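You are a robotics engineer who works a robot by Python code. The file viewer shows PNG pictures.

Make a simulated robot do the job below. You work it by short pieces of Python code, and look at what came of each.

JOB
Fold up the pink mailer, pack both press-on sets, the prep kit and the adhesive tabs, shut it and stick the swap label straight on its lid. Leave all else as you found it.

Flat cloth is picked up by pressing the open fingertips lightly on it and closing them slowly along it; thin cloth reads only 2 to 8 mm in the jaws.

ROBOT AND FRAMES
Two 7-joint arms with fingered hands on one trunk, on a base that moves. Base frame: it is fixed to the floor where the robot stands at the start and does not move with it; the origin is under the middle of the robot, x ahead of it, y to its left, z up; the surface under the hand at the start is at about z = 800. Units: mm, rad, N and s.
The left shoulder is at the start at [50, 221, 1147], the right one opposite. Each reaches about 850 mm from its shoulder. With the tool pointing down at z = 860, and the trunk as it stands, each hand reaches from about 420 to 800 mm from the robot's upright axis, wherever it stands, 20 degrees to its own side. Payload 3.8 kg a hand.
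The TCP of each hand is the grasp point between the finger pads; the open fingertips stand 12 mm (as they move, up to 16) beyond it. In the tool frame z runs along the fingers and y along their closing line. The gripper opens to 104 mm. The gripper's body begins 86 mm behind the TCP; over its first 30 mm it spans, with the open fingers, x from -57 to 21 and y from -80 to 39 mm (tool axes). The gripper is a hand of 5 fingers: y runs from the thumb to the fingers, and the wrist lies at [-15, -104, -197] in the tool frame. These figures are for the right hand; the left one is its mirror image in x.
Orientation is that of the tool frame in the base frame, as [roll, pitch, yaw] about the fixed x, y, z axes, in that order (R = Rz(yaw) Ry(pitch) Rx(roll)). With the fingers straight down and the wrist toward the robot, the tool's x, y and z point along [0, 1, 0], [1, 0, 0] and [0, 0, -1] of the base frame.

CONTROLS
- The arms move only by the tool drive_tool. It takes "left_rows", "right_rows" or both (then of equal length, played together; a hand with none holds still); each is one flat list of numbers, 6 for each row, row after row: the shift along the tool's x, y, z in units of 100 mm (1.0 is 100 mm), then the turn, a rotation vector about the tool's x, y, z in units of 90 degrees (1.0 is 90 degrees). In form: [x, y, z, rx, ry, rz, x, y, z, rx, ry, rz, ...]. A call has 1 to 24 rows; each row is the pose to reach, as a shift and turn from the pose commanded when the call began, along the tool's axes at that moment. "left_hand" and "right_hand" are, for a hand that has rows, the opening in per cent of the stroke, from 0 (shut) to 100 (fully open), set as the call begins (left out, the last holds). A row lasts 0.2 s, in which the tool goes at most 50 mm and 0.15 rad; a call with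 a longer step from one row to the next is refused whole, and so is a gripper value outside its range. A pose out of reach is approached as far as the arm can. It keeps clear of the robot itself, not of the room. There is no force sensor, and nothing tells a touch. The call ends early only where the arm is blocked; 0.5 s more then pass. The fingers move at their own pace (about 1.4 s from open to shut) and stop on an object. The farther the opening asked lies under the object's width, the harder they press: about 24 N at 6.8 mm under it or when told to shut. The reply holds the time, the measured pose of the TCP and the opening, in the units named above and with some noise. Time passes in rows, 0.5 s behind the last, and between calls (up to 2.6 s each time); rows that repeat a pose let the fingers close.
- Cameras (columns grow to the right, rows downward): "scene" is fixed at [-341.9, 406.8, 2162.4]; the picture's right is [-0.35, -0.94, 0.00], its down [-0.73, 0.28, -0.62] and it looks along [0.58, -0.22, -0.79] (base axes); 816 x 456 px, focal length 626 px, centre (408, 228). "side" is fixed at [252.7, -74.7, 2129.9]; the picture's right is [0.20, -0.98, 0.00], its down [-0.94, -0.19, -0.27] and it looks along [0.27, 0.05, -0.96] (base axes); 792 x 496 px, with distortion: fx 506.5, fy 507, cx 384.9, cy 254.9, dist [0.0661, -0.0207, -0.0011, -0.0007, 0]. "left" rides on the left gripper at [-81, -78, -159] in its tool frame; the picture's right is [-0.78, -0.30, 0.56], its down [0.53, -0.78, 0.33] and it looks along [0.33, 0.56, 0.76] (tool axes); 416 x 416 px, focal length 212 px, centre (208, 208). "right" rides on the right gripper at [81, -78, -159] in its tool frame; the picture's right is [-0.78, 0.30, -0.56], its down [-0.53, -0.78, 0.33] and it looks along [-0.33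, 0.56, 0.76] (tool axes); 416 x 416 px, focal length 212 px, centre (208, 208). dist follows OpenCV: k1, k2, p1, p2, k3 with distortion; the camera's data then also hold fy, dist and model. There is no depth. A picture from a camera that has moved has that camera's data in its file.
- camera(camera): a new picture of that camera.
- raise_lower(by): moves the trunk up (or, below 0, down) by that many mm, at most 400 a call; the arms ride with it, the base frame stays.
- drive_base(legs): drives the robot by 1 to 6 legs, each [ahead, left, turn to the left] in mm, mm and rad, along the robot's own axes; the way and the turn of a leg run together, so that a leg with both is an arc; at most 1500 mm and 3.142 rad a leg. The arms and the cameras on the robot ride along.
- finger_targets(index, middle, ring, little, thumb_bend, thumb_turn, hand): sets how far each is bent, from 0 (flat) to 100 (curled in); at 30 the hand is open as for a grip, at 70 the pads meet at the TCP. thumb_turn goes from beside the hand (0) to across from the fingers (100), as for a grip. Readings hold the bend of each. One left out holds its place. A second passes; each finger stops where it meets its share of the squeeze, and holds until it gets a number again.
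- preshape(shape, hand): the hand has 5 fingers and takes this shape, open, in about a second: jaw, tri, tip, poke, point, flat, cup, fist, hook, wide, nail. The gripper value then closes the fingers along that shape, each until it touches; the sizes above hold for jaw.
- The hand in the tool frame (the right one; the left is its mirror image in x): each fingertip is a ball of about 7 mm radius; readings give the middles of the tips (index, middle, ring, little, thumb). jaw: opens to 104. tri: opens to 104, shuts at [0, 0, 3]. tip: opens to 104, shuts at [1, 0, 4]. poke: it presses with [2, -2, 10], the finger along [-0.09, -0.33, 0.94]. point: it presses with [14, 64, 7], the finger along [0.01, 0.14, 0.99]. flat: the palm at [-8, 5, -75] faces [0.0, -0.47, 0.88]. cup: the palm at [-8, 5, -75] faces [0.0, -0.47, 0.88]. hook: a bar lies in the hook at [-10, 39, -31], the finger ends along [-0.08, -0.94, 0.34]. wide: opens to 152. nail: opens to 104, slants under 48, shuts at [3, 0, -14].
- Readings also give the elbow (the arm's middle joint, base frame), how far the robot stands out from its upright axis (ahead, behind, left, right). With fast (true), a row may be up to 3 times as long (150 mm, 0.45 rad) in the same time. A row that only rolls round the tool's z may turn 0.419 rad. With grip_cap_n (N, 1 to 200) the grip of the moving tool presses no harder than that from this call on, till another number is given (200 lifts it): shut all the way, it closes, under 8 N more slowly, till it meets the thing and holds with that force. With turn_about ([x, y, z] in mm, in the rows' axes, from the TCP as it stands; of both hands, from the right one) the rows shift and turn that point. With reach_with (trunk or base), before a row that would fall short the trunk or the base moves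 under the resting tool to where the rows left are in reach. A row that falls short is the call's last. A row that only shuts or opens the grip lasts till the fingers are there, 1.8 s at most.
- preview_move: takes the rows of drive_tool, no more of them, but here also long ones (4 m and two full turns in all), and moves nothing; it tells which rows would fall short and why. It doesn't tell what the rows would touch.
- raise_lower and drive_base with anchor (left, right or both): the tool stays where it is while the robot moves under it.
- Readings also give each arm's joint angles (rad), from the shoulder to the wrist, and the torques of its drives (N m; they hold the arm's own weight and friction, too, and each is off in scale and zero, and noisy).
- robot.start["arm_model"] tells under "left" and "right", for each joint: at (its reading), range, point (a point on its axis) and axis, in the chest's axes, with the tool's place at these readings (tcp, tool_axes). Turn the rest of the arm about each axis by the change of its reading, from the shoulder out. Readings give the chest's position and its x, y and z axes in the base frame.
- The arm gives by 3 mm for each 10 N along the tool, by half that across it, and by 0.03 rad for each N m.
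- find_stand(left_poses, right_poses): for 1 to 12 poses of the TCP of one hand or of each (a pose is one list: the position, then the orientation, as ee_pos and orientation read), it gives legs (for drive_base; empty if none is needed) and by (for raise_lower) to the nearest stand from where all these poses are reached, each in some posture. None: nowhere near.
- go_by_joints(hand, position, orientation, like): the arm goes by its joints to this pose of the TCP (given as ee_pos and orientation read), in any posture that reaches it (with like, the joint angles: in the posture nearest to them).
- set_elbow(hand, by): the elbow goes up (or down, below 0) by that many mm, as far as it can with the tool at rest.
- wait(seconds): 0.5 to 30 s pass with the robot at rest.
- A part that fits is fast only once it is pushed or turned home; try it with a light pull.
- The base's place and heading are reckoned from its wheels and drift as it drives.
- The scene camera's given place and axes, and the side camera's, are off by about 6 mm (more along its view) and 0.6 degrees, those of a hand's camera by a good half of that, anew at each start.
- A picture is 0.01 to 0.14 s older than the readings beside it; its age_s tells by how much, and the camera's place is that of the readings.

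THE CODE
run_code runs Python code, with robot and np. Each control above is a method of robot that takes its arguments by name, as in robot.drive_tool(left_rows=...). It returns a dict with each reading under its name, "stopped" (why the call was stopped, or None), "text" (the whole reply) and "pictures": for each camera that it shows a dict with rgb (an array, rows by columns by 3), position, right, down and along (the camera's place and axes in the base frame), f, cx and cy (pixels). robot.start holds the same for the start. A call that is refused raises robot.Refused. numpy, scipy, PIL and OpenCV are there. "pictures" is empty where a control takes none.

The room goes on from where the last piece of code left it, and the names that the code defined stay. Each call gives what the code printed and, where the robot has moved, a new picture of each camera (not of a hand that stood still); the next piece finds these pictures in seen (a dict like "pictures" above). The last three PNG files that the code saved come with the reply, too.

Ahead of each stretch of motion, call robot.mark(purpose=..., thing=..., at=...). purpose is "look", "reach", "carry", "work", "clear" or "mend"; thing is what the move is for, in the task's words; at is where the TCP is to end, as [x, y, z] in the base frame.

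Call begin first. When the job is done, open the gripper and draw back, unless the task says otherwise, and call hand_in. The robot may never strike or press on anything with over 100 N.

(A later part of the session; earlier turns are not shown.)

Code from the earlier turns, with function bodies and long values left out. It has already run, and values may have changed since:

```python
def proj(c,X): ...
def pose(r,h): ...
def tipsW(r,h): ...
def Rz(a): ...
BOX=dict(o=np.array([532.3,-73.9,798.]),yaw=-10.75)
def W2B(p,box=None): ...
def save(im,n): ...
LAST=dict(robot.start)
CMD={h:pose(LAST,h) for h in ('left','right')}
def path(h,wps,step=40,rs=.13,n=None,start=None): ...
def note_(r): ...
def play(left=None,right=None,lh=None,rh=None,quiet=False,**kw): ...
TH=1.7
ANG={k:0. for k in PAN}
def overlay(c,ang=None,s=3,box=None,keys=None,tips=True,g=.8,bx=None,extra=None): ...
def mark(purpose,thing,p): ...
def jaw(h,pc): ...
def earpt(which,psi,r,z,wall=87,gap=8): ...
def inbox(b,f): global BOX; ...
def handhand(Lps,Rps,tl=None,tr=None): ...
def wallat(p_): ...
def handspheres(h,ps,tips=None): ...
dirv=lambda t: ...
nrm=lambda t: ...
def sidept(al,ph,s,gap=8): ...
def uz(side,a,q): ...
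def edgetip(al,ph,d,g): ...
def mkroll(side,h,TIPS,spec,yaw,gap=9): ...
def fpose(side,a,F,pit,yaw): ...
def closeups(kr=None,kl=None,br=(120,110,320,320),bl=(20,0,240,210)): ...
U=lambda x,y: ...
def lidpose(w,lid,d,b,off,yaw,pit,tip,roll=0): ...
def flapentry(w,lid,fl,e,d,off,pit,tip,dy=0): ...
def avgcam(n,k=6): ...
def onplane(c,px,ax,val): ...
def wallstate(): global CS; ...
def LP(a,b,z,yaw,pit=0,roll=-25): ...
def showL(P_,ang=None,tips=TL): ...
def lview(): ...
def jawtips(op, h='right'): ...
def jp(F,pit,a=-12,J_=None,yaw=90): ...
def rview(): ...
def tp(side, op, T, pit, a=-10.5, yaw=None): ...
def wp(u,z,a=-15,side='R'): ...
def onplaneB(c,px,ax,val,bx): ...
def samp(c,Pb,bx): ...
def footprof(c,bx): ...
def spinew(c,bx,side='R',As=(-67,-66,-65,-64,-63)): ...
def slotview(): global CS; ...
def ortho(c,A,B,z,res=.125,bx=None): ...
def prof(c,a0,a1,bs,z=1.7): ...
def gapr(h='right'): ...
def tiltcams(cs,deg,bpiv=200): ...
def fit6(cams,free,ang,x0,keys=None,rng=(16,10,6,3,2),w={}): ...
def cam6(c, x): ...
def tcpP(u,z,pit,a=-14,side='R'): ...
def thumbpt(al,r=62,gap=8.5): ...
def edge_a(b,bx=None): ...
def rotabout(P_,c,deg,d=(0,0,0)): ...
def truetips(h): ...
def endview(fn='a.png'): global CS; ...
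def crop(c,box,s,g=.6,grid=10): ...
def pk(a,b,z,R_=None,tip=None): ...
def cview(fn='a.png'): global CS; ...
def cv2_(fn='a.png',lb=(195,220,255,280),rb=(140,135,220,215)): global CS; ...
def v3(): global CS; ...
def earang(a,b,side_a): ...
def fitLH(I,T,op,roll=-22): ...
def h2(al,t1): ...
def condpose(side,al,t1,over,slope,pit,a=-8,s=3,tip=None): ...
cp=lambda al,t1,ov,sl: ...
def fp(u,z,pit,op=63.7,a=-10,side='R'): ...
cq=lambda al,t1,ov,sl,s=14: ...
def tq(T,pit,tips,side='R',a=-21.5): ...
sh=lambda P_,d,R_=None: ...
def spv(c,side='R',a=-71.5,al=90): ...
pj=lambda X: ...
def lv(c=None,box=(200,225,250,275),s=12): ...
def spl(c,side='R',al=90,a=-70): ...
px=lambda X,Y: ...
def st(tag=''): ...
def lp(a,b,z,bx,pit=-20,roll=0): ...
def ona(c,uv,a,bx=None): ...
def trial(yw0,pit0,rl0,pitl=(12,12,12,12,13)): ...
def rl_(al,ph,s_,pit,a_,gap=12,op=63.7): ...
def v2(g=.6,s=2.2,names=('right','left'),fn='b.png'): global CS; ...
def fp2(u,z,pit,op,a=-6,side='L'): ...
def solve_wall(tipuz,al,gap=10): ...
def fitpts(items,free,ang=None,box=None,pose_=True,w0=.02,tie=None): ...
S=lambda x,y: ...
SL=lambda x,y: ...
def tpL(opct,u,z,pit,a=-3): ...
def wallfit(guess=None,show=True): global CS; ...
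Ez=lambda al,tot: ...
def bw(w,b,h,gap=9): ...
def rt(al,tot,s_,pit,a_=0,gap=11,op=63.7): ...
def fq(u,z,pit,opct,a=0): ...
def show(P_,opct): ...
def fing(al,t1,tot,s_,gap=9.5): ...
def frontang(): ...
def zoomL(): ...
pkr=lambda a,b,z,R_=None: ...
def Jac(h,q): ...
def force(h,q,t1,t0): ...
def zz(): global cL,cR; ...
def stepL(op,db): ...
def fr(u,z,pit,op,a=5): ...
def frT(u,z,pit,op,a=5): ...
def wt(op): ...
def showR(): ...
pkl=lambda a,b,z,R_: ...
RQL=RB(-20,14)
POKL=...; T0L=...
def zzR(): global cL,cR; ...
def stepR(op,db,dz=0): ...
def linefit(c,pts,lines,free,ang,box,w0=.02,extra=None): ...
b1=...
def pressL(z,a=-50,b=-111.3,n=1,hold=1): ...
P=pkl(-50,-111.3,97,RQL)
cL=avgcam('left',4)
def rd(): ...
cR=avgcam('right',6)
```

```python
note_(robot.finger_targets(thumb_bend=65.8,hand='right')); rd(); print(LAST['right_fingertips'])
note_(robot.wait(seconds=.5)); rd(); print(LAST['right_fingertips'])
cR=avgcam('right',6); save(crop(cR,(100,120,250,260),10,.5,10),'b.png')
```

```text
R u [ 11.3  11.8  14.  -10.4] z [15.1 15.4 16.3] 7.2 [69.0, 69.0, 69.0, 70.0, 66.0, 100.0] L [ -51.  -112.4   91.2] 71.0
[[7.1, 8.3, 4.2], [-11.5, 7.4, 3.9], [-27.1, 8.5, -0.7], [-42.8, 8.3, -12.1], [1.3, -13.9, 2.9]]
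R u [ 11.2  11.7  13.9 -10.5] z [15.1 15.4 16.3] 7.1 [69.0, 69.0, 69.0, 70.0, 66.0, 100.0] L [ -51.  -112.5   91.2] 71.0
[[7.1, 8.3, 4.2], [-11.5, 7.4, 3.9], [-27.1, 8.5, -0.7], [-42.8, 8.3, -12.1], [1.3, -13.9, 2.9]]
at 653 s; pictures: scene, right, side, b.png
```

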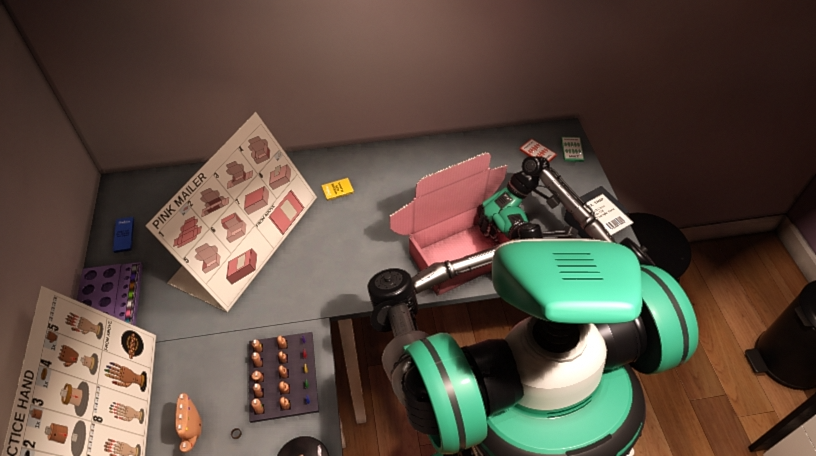

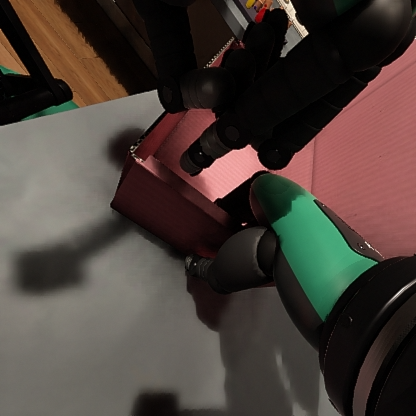

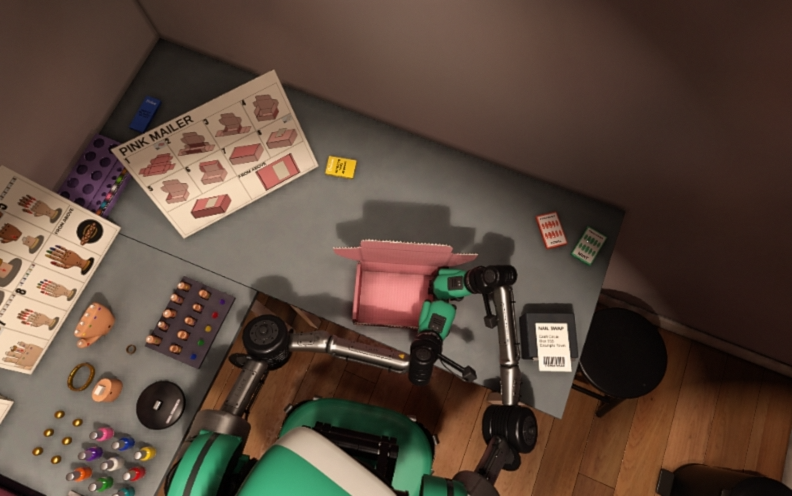

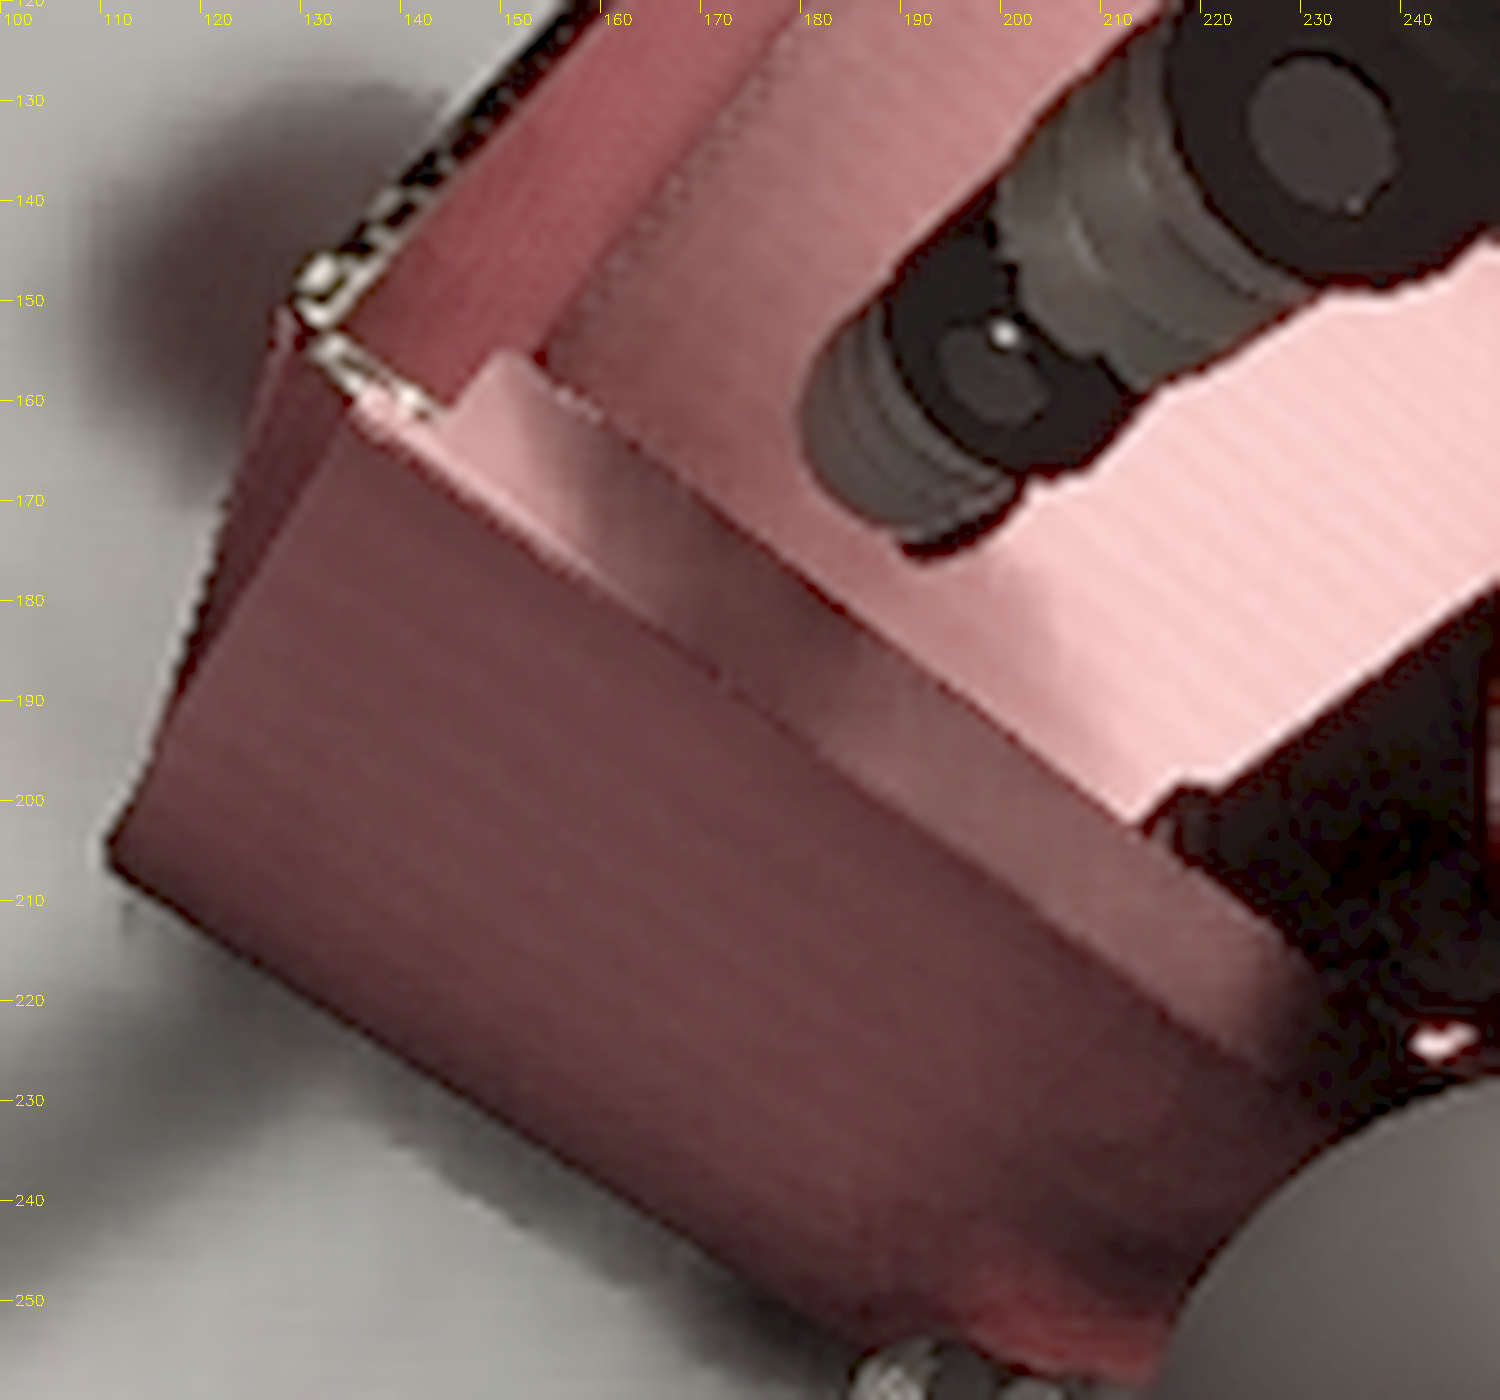

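```python
pts=[('outR',[-75.5,-192],-TH/2,(135.3,160.5)),('outR',[-75.5,-118.5],-TH/2,(110.3,206)),('spR',[-71.5,-199],-TH/2,(150.3,154.5)),('front',[-147.5,-115.5],-TH/2,(129,150))]
lines=[('outR',[-75,-118.5],[0,-118.5],-TH/2,(175,249)),('spR',[-75,-192],[0,-192],-TH/2,(226,226.5)),('spR',[-75,-192],[0,-192],-TH/2,(159,178)),('spR',[-75,-199],[0,-199],-TH/2,(213,202.5)),('spR',[-75,-199],[0,-199],-TH/2,(183,180))]
b1,a1=linefit(cR,pts,lines,['outR','spR','front'],{**ANG,'spR':65,'outR':90},BOX)
print(W2B(tipsW(LAST,'right'),b1).round(1).tolist(),W2B(tipsW(LAST,'left'),b1)[0].round(1))
print(proj(cR,tipsW(LAST,'left')[:1]),proj(cR,tipsW(LAST,'right')[4:]))
print(W2B(CMD['left'][0]+CMD['left'][1]@POKL[0],b1).round(1), (CMD['left'][1].T@Rz(b1['yaw'])).round(2))
cL=avgcam('left',4)
save(np.hstack([overlay(cR,a1,s=6,box=(100,120,250,270),bx=b1,keys=['outR','spR','front'],g=.5),overlay(cL,a1,s=6,box=(150,170,300,320),bx=b1,keys=['outR','spR','front'],g=.5)]),'a.png')
```

```text
[516.8 -61.7 798. ] 6.82 {'outR': 90.2, 'spR': 46.0, 'front': 85.0} [ 0.3  0.9 -1.   0.3 -0.3 -0.   0.3 -0.4  0.3 -0.1  1.3 -0.6 -0.  -0.2
 -0.3  0.3  0.  -0.4 -0. ]
[[1.9, -105.0, 15.1], [20.5, -104.8, 15.4], [36.0, -102.8, 20.0], [51.7, -102.1, 31.4], [9.0, -126.8, 16.3]] [ -50.7 -109.5   91.2]
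[[191.25983715 162.90871868]] [[194.70188541 261.46716751]]
[ -47.7 -108.3   94. ] [[ 0.29  0.96  0.  ]
 [ 0.93 -0.28  0.24]
 [ 0.23 -0.07 -0.97]]
at 653 s; pictures: a.png
```

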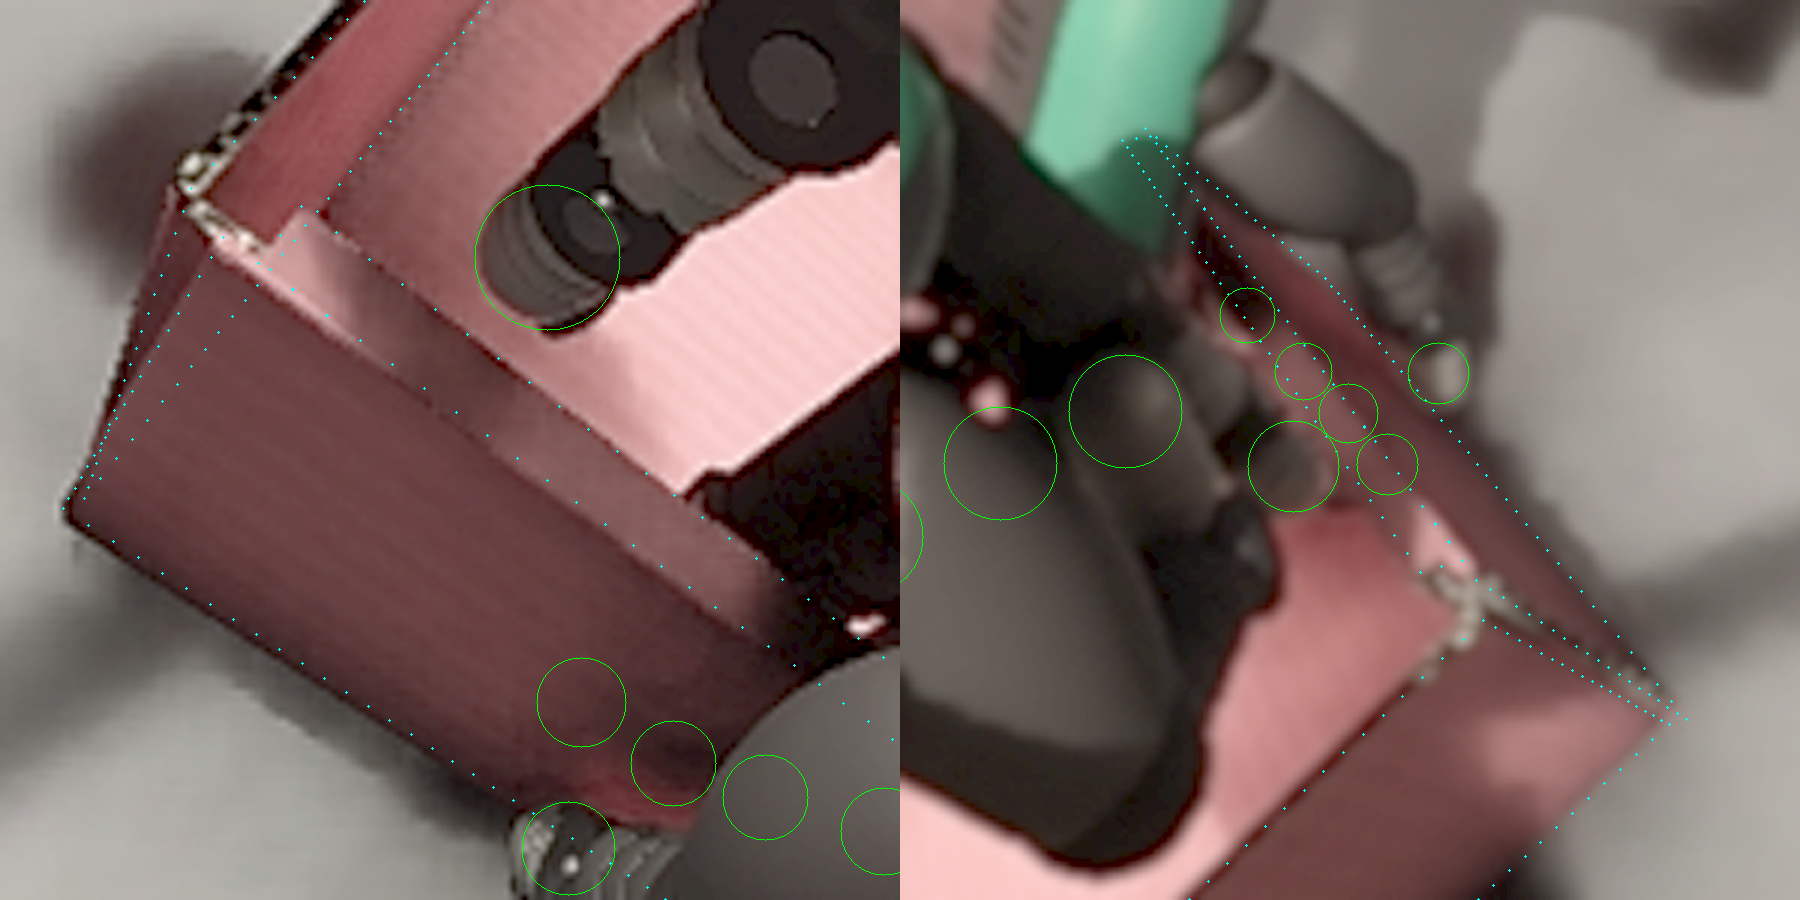

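```python
BOX.update(b1); ANG.update(spR=55,inR=123,outR=90.2,front=85)
P=pkl(-47.7,-111.6,93,RQL); play(left=[P],quiet=True)
pressL(86,a=-47.7,b=-111.6)
pressL(81,a=-47.7,b=-111.3)
def zz2():
    global cR,cL
    cR=avgcam('right',4); cL=avgcam('left',4)
    save(np.hstack([crop(cR,(125,135,205,210),12,.45,10),crop(cL,(190,225,270,300),12,.45,10)]),'a.png')
zz2()
```

```text
["left joints allow a turn about the tool's z of: [2.618, -1.047]"]
["left joints allow a turn about the tool's z of: [2.618, -1.047]"]
cmd 86 tip [ -50.2 -112.2   86.7] TCP [ -50.6 -109.8   89.4] err [-3.4 -0.8 -0.4] F [-0.6  1.  -4.2] bend 71.0 | R u [13.4 13.6 15.6 -8.4] 15.0 7.2
["left joints allow a turn about the tool's z of: [2.618, -1.047]"]
cmd 81 tip [ -48.4 -112.    86.4] TCP [ -49.3 -108.8   88.2] err [-2.1 -0.   3.4] F [ -1.5  -0.7 -11.3] bend 71.0 | R u [11.6 13.9 15.8 -8.2] 14.8 7.6
at 655 s; pictures: scene, left, side, a.png
```

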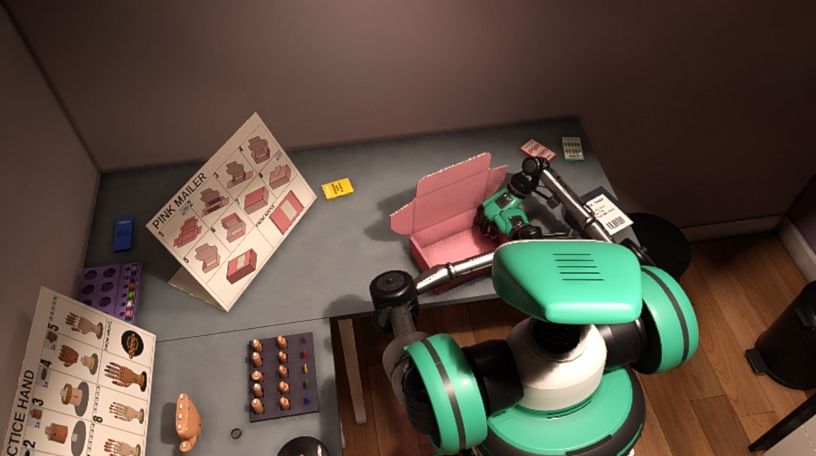

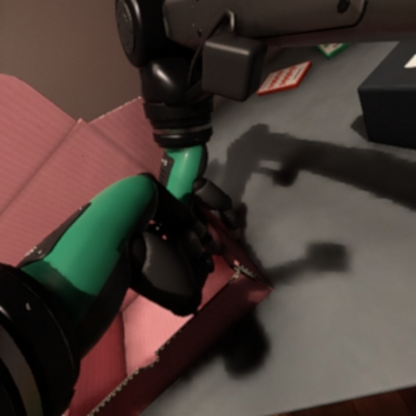

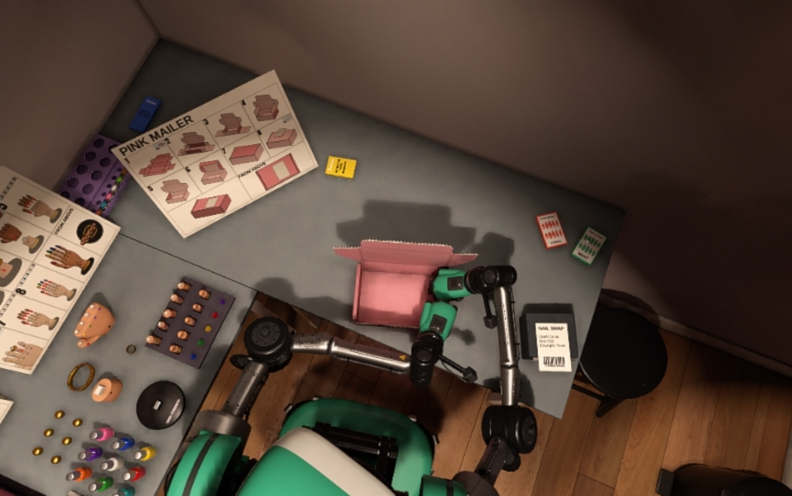

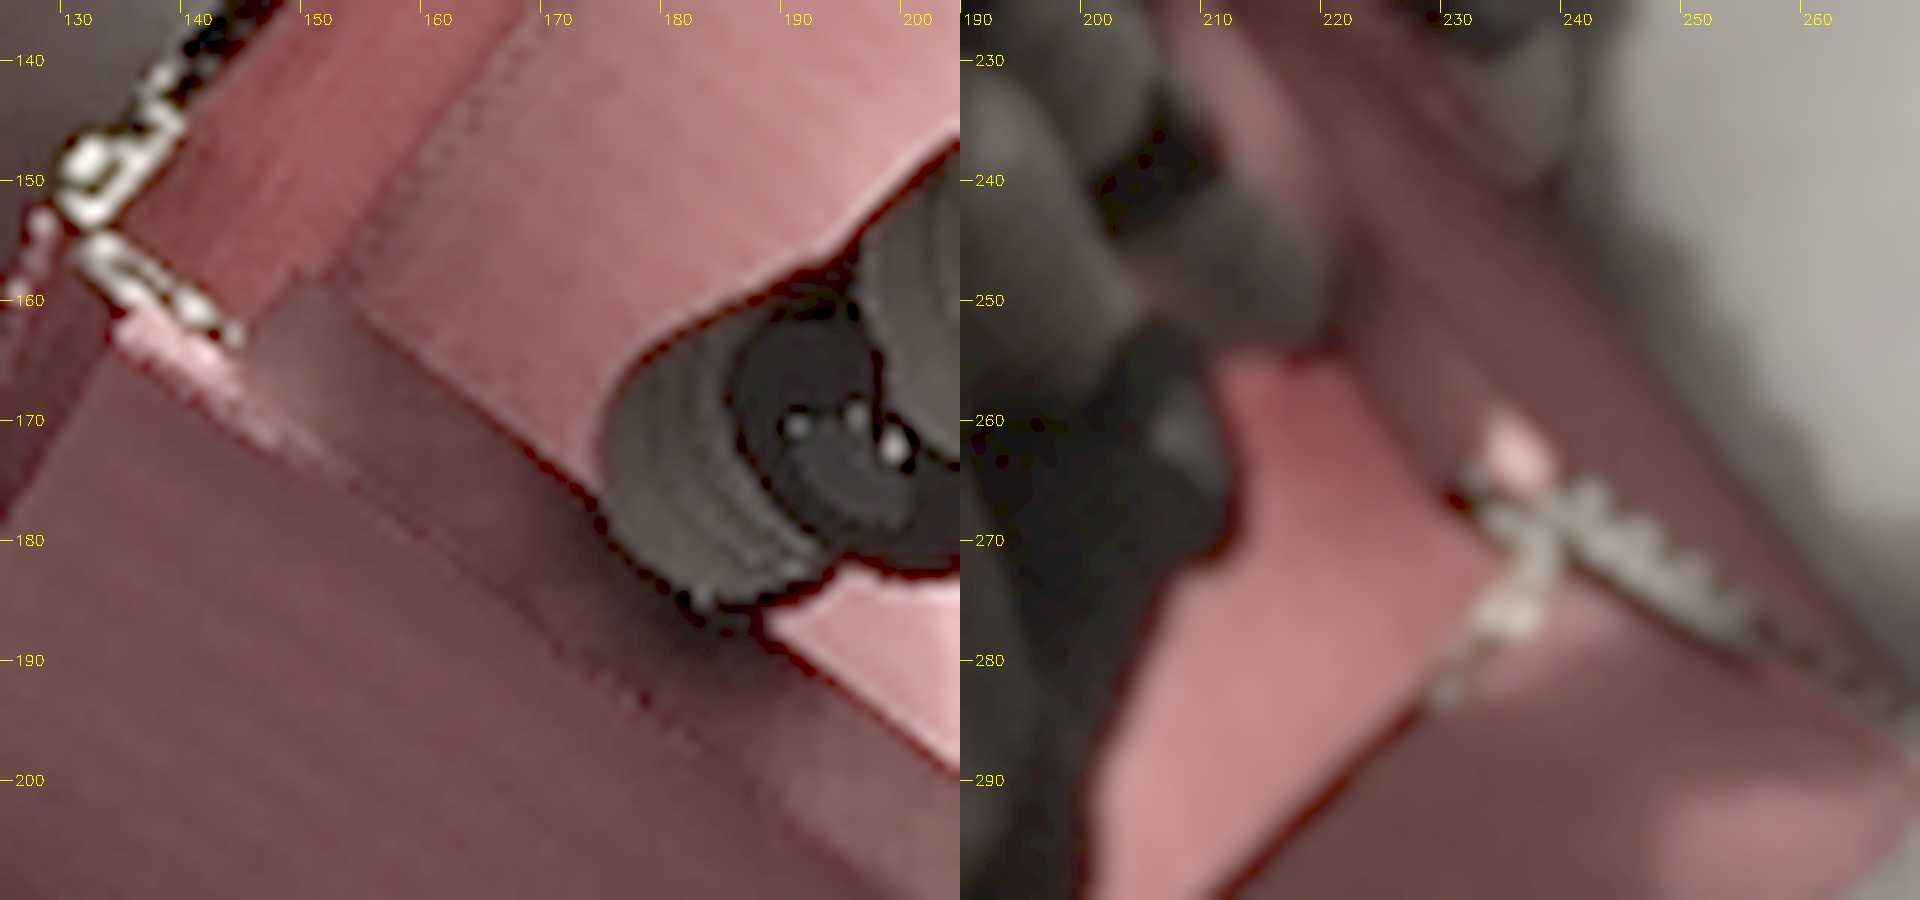

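```python
note_(robot.wait(seconds=.5)); rd(); print(LAST['right_fingertips'])
pressL(75,a=-47.7,b=-111.)
pressL(70,a=-47.7,b=-110.7)
print(LAST['right_fingertips'])
zz2()
```

```text
R u [11.6 13.9 15.8 -8.2] z [15.  15.3 16.3] 7.6 [69.0, 69.0, 69.0, 70.0, 66.0, 100.0] L [ -49.3 -110.6   85.2] 71.0
[[7.6, 6.3, 4.2], [-11.5, 7.4, 3.9], [-27.1, 8.5, -0.7], [-42.8, 8.3, -12.1], [1.3, -13.9, 2.9]]
["left joints allow a turn about the tool's z of: [2.618, -1.047]"]
cmd 75 tip [ -50.6 -111.    86.2] TCP [ -51.5 -109.3   88.2] err [-4.4 -0.9  9.4] F [  0.1  -1.1 -21.1] bend 71.0 | R u [12.3 14.5 16.5 -8.4] 15.4 7.6
["left joints allow a turn about the tool's z of: [2.618, -1.047]"]
cmd 70 tip [ -50.1 -113.3   86.2] TCP [ -48.5 -110.6   88. ] err [-1.3 -2.4 14.2] F [ -6.5   0.2 -27.4] bend 72.0 | R u [12.4 14.6 16.6 -8.3] 15.5 7.6
[[7.6, 6.3, 4.2], [-11.5, 7.4, 3.9], [-27.1, 8.5, -0.7], [-42.8, 8.3, -12.1], [0.0, -14.8, 2.6]]
at 658 s; pictures: scene, side, a.png
```

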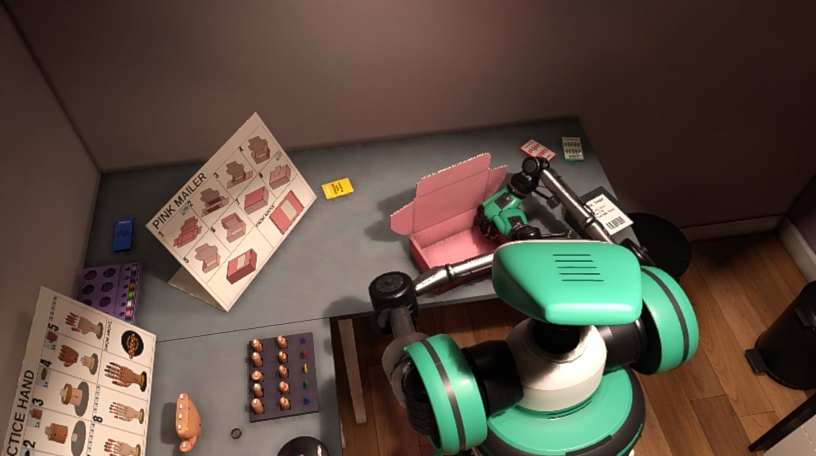

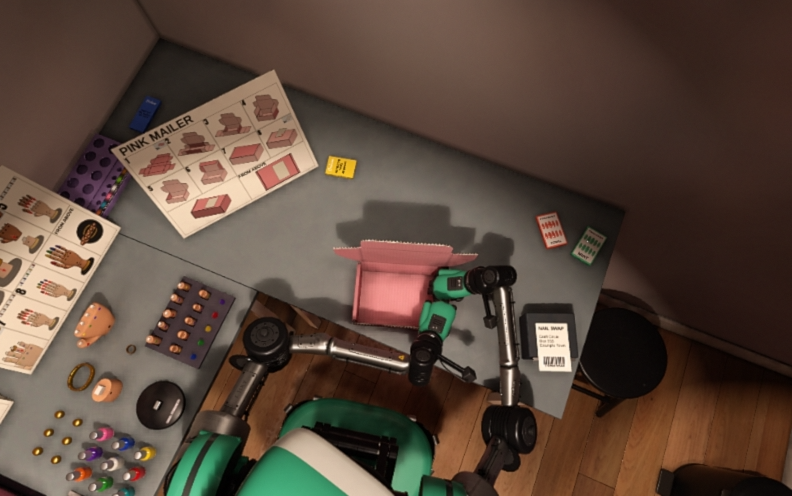

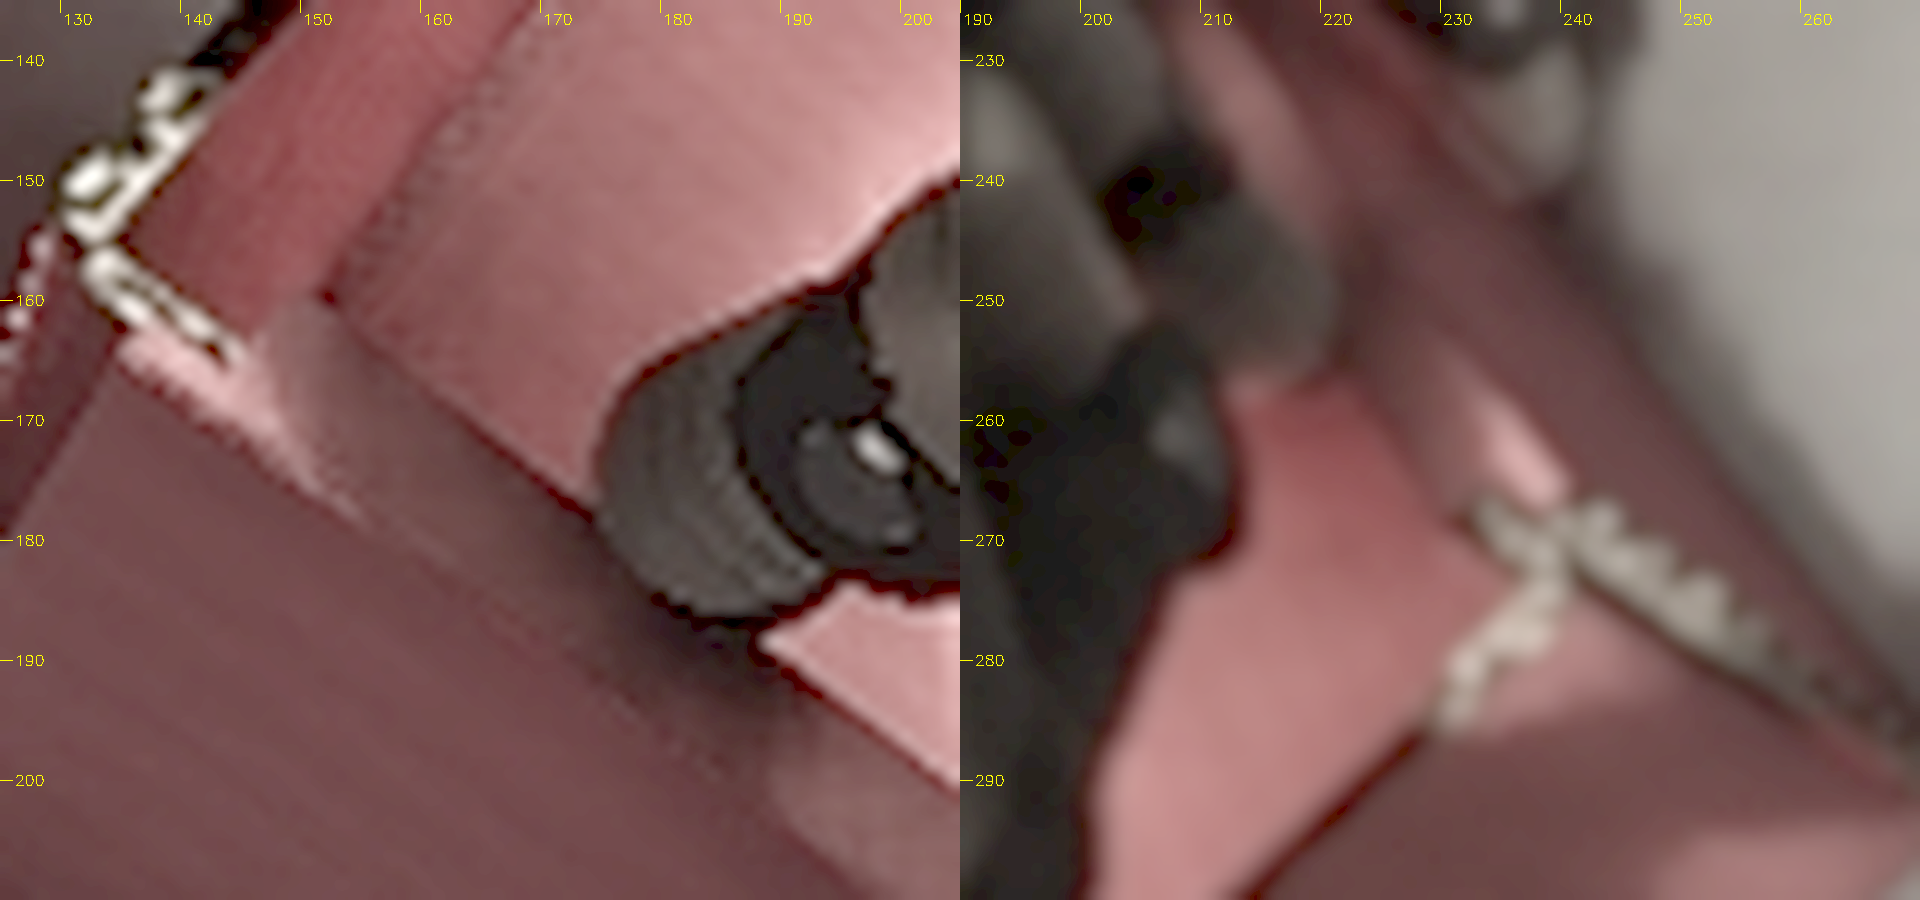

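```python
note_(robot.finger_targets(index=68.3,middle=68.8,ring=68.5,hand='right')); rd(); print(LAST['right_fingertips'])
pressL(70,a=-48.7,b=-109.7)
print(LAST['right_fingertips'])
zz2()
```

```text
R u [15.9 16.7 16.8 -8.4] z [15.  14.9 16.1] 9.9 [68.0, 68.0, 68.0, 70.0, 65.0, 100.0] L [ -53.4 -112.1   86.3] 73.0
[[6.3, 10.3, 3.9], [-10.9, 10.1, 4.0], [-27.4, 9.2, -0.4], [-42.8, 8.3, -12.1], [0.5, -14.4, 2.7]]
["left joints allow a turn about the tool's z of: [2.618, -1.047]"]
cmd 70 tip [ -53.8 -111.9   86.3] TCP [ -49.1 -110.2   88.6] err [-1.  -3.1 14.8] F [ -7.1   4.4 -25.8] bend 72.0 | R u [17.  16.2 16.3 -8.9] 14.1 10.8
[[4.7, 11.8, 4.8], [-10.9, 10.1, 4.0], [-27.4, 9.2, -0.4], [-42.8, 8.3, -12.1], [0.5, -14.4, 2.7]]
at 661 s; pictures: scene, right, side, a.png
```

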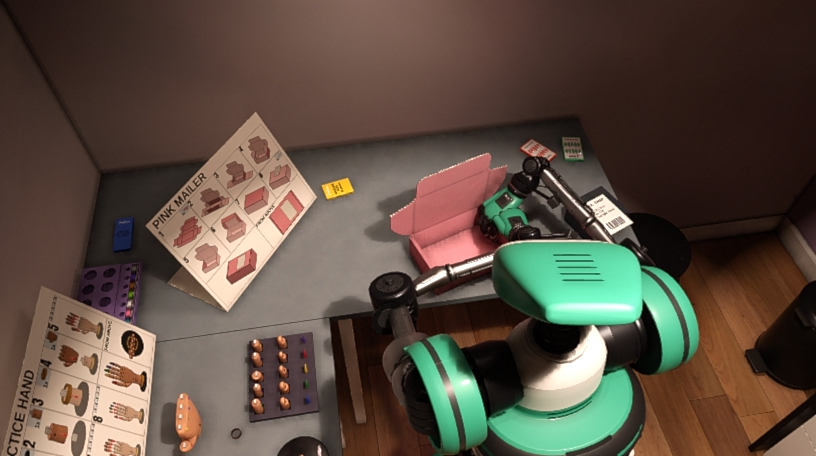

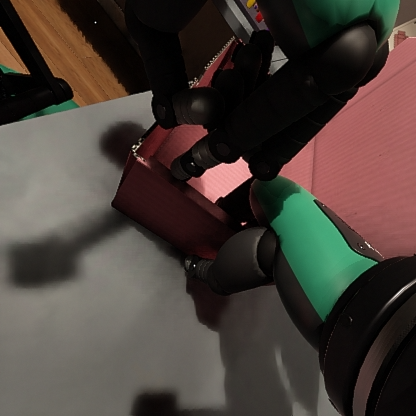

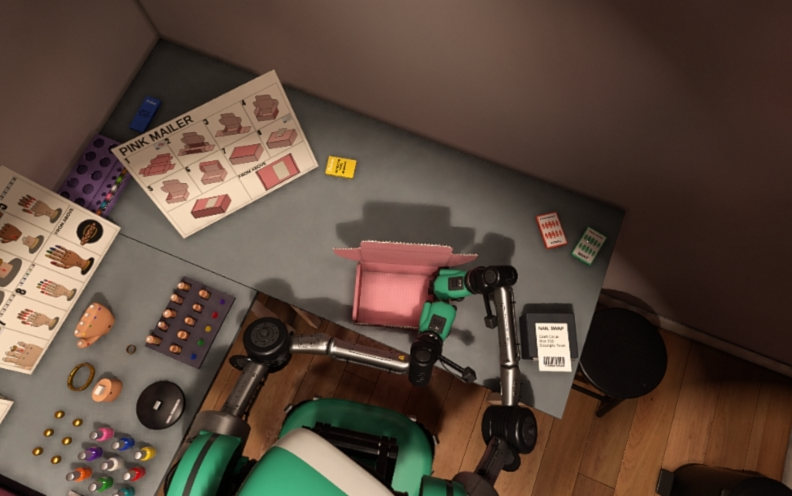

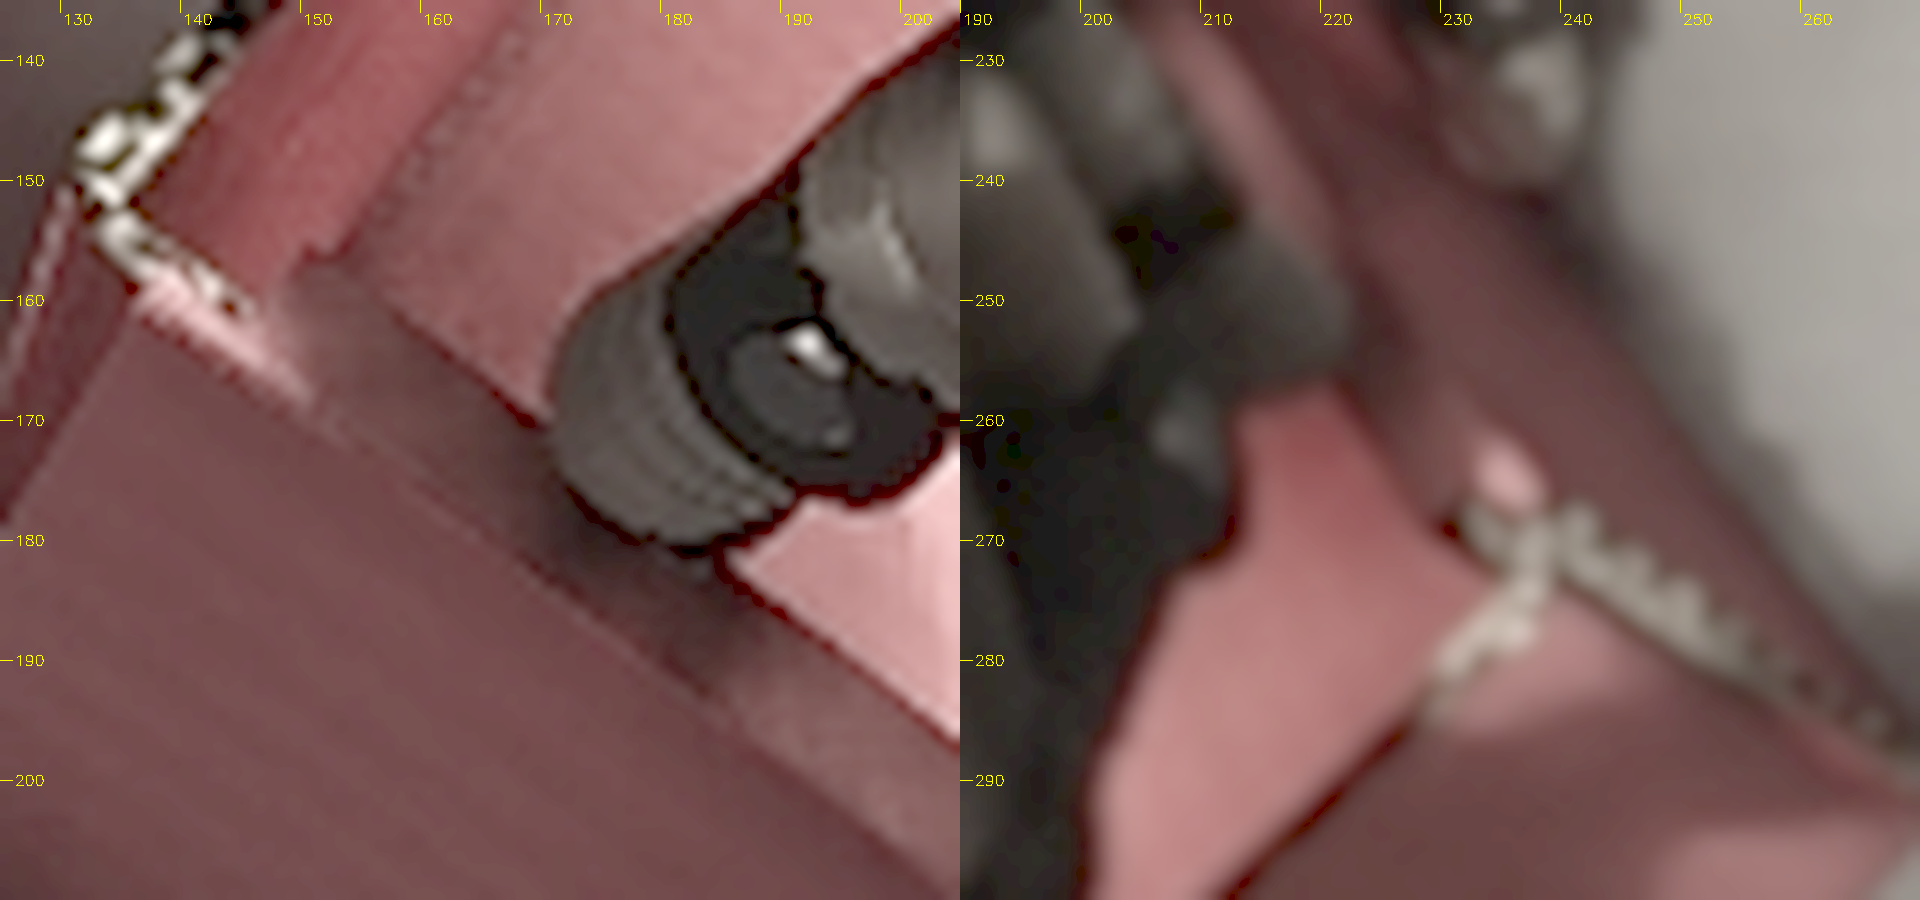

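```python
P0=CMD['left']; P1=pkl(-50.5,-110.7,80,RQL); P2=pkl(-50.5,-110.7,85.5,RQL)
play(left=path('left',[(P1[0],P1[1],3.5),(P2[0],P2[1],1.1)]),quiet=True)
def stL():
    t=W2B(tipsW(LAST,'left')[0]); e=(pose(LAST,'left')[0]-CMD['left'][0])@Rz(BOX['yaw']); tr=W2B(tipsW(LAST,'right'))
    print('tip',t.round(1),'TCP',W2B(pose(LAST,'left')[0]).round(1),'err',e.round(1),'F',force('left',LAST['left_joint angles'],LAST['left_joint torques'],T0L)[0],'| R u',(118.5+tr[[0,1,2,4],1]).round(1),tr[0,2].round(1),LAST['right_opening'])
stL(); zz2()
save(crop(cR,(100,120,250,260),10,.5,10),'b.png')
```

```text
["left joints allow a turn about the tool's z of: [2.618, -1.047]"]
tip [ -51.6 -111.2   85.7] TCP [ -52.8 -108.5   88.4] err [-2.9 -0.3 -0.9] F [-0.8  0.7  2. ] | R u [ 12.8  15.1  15.2 -10.3] 14.3 9.3
at 663 s; pictures: scene, left, side, a.png, b.png
```

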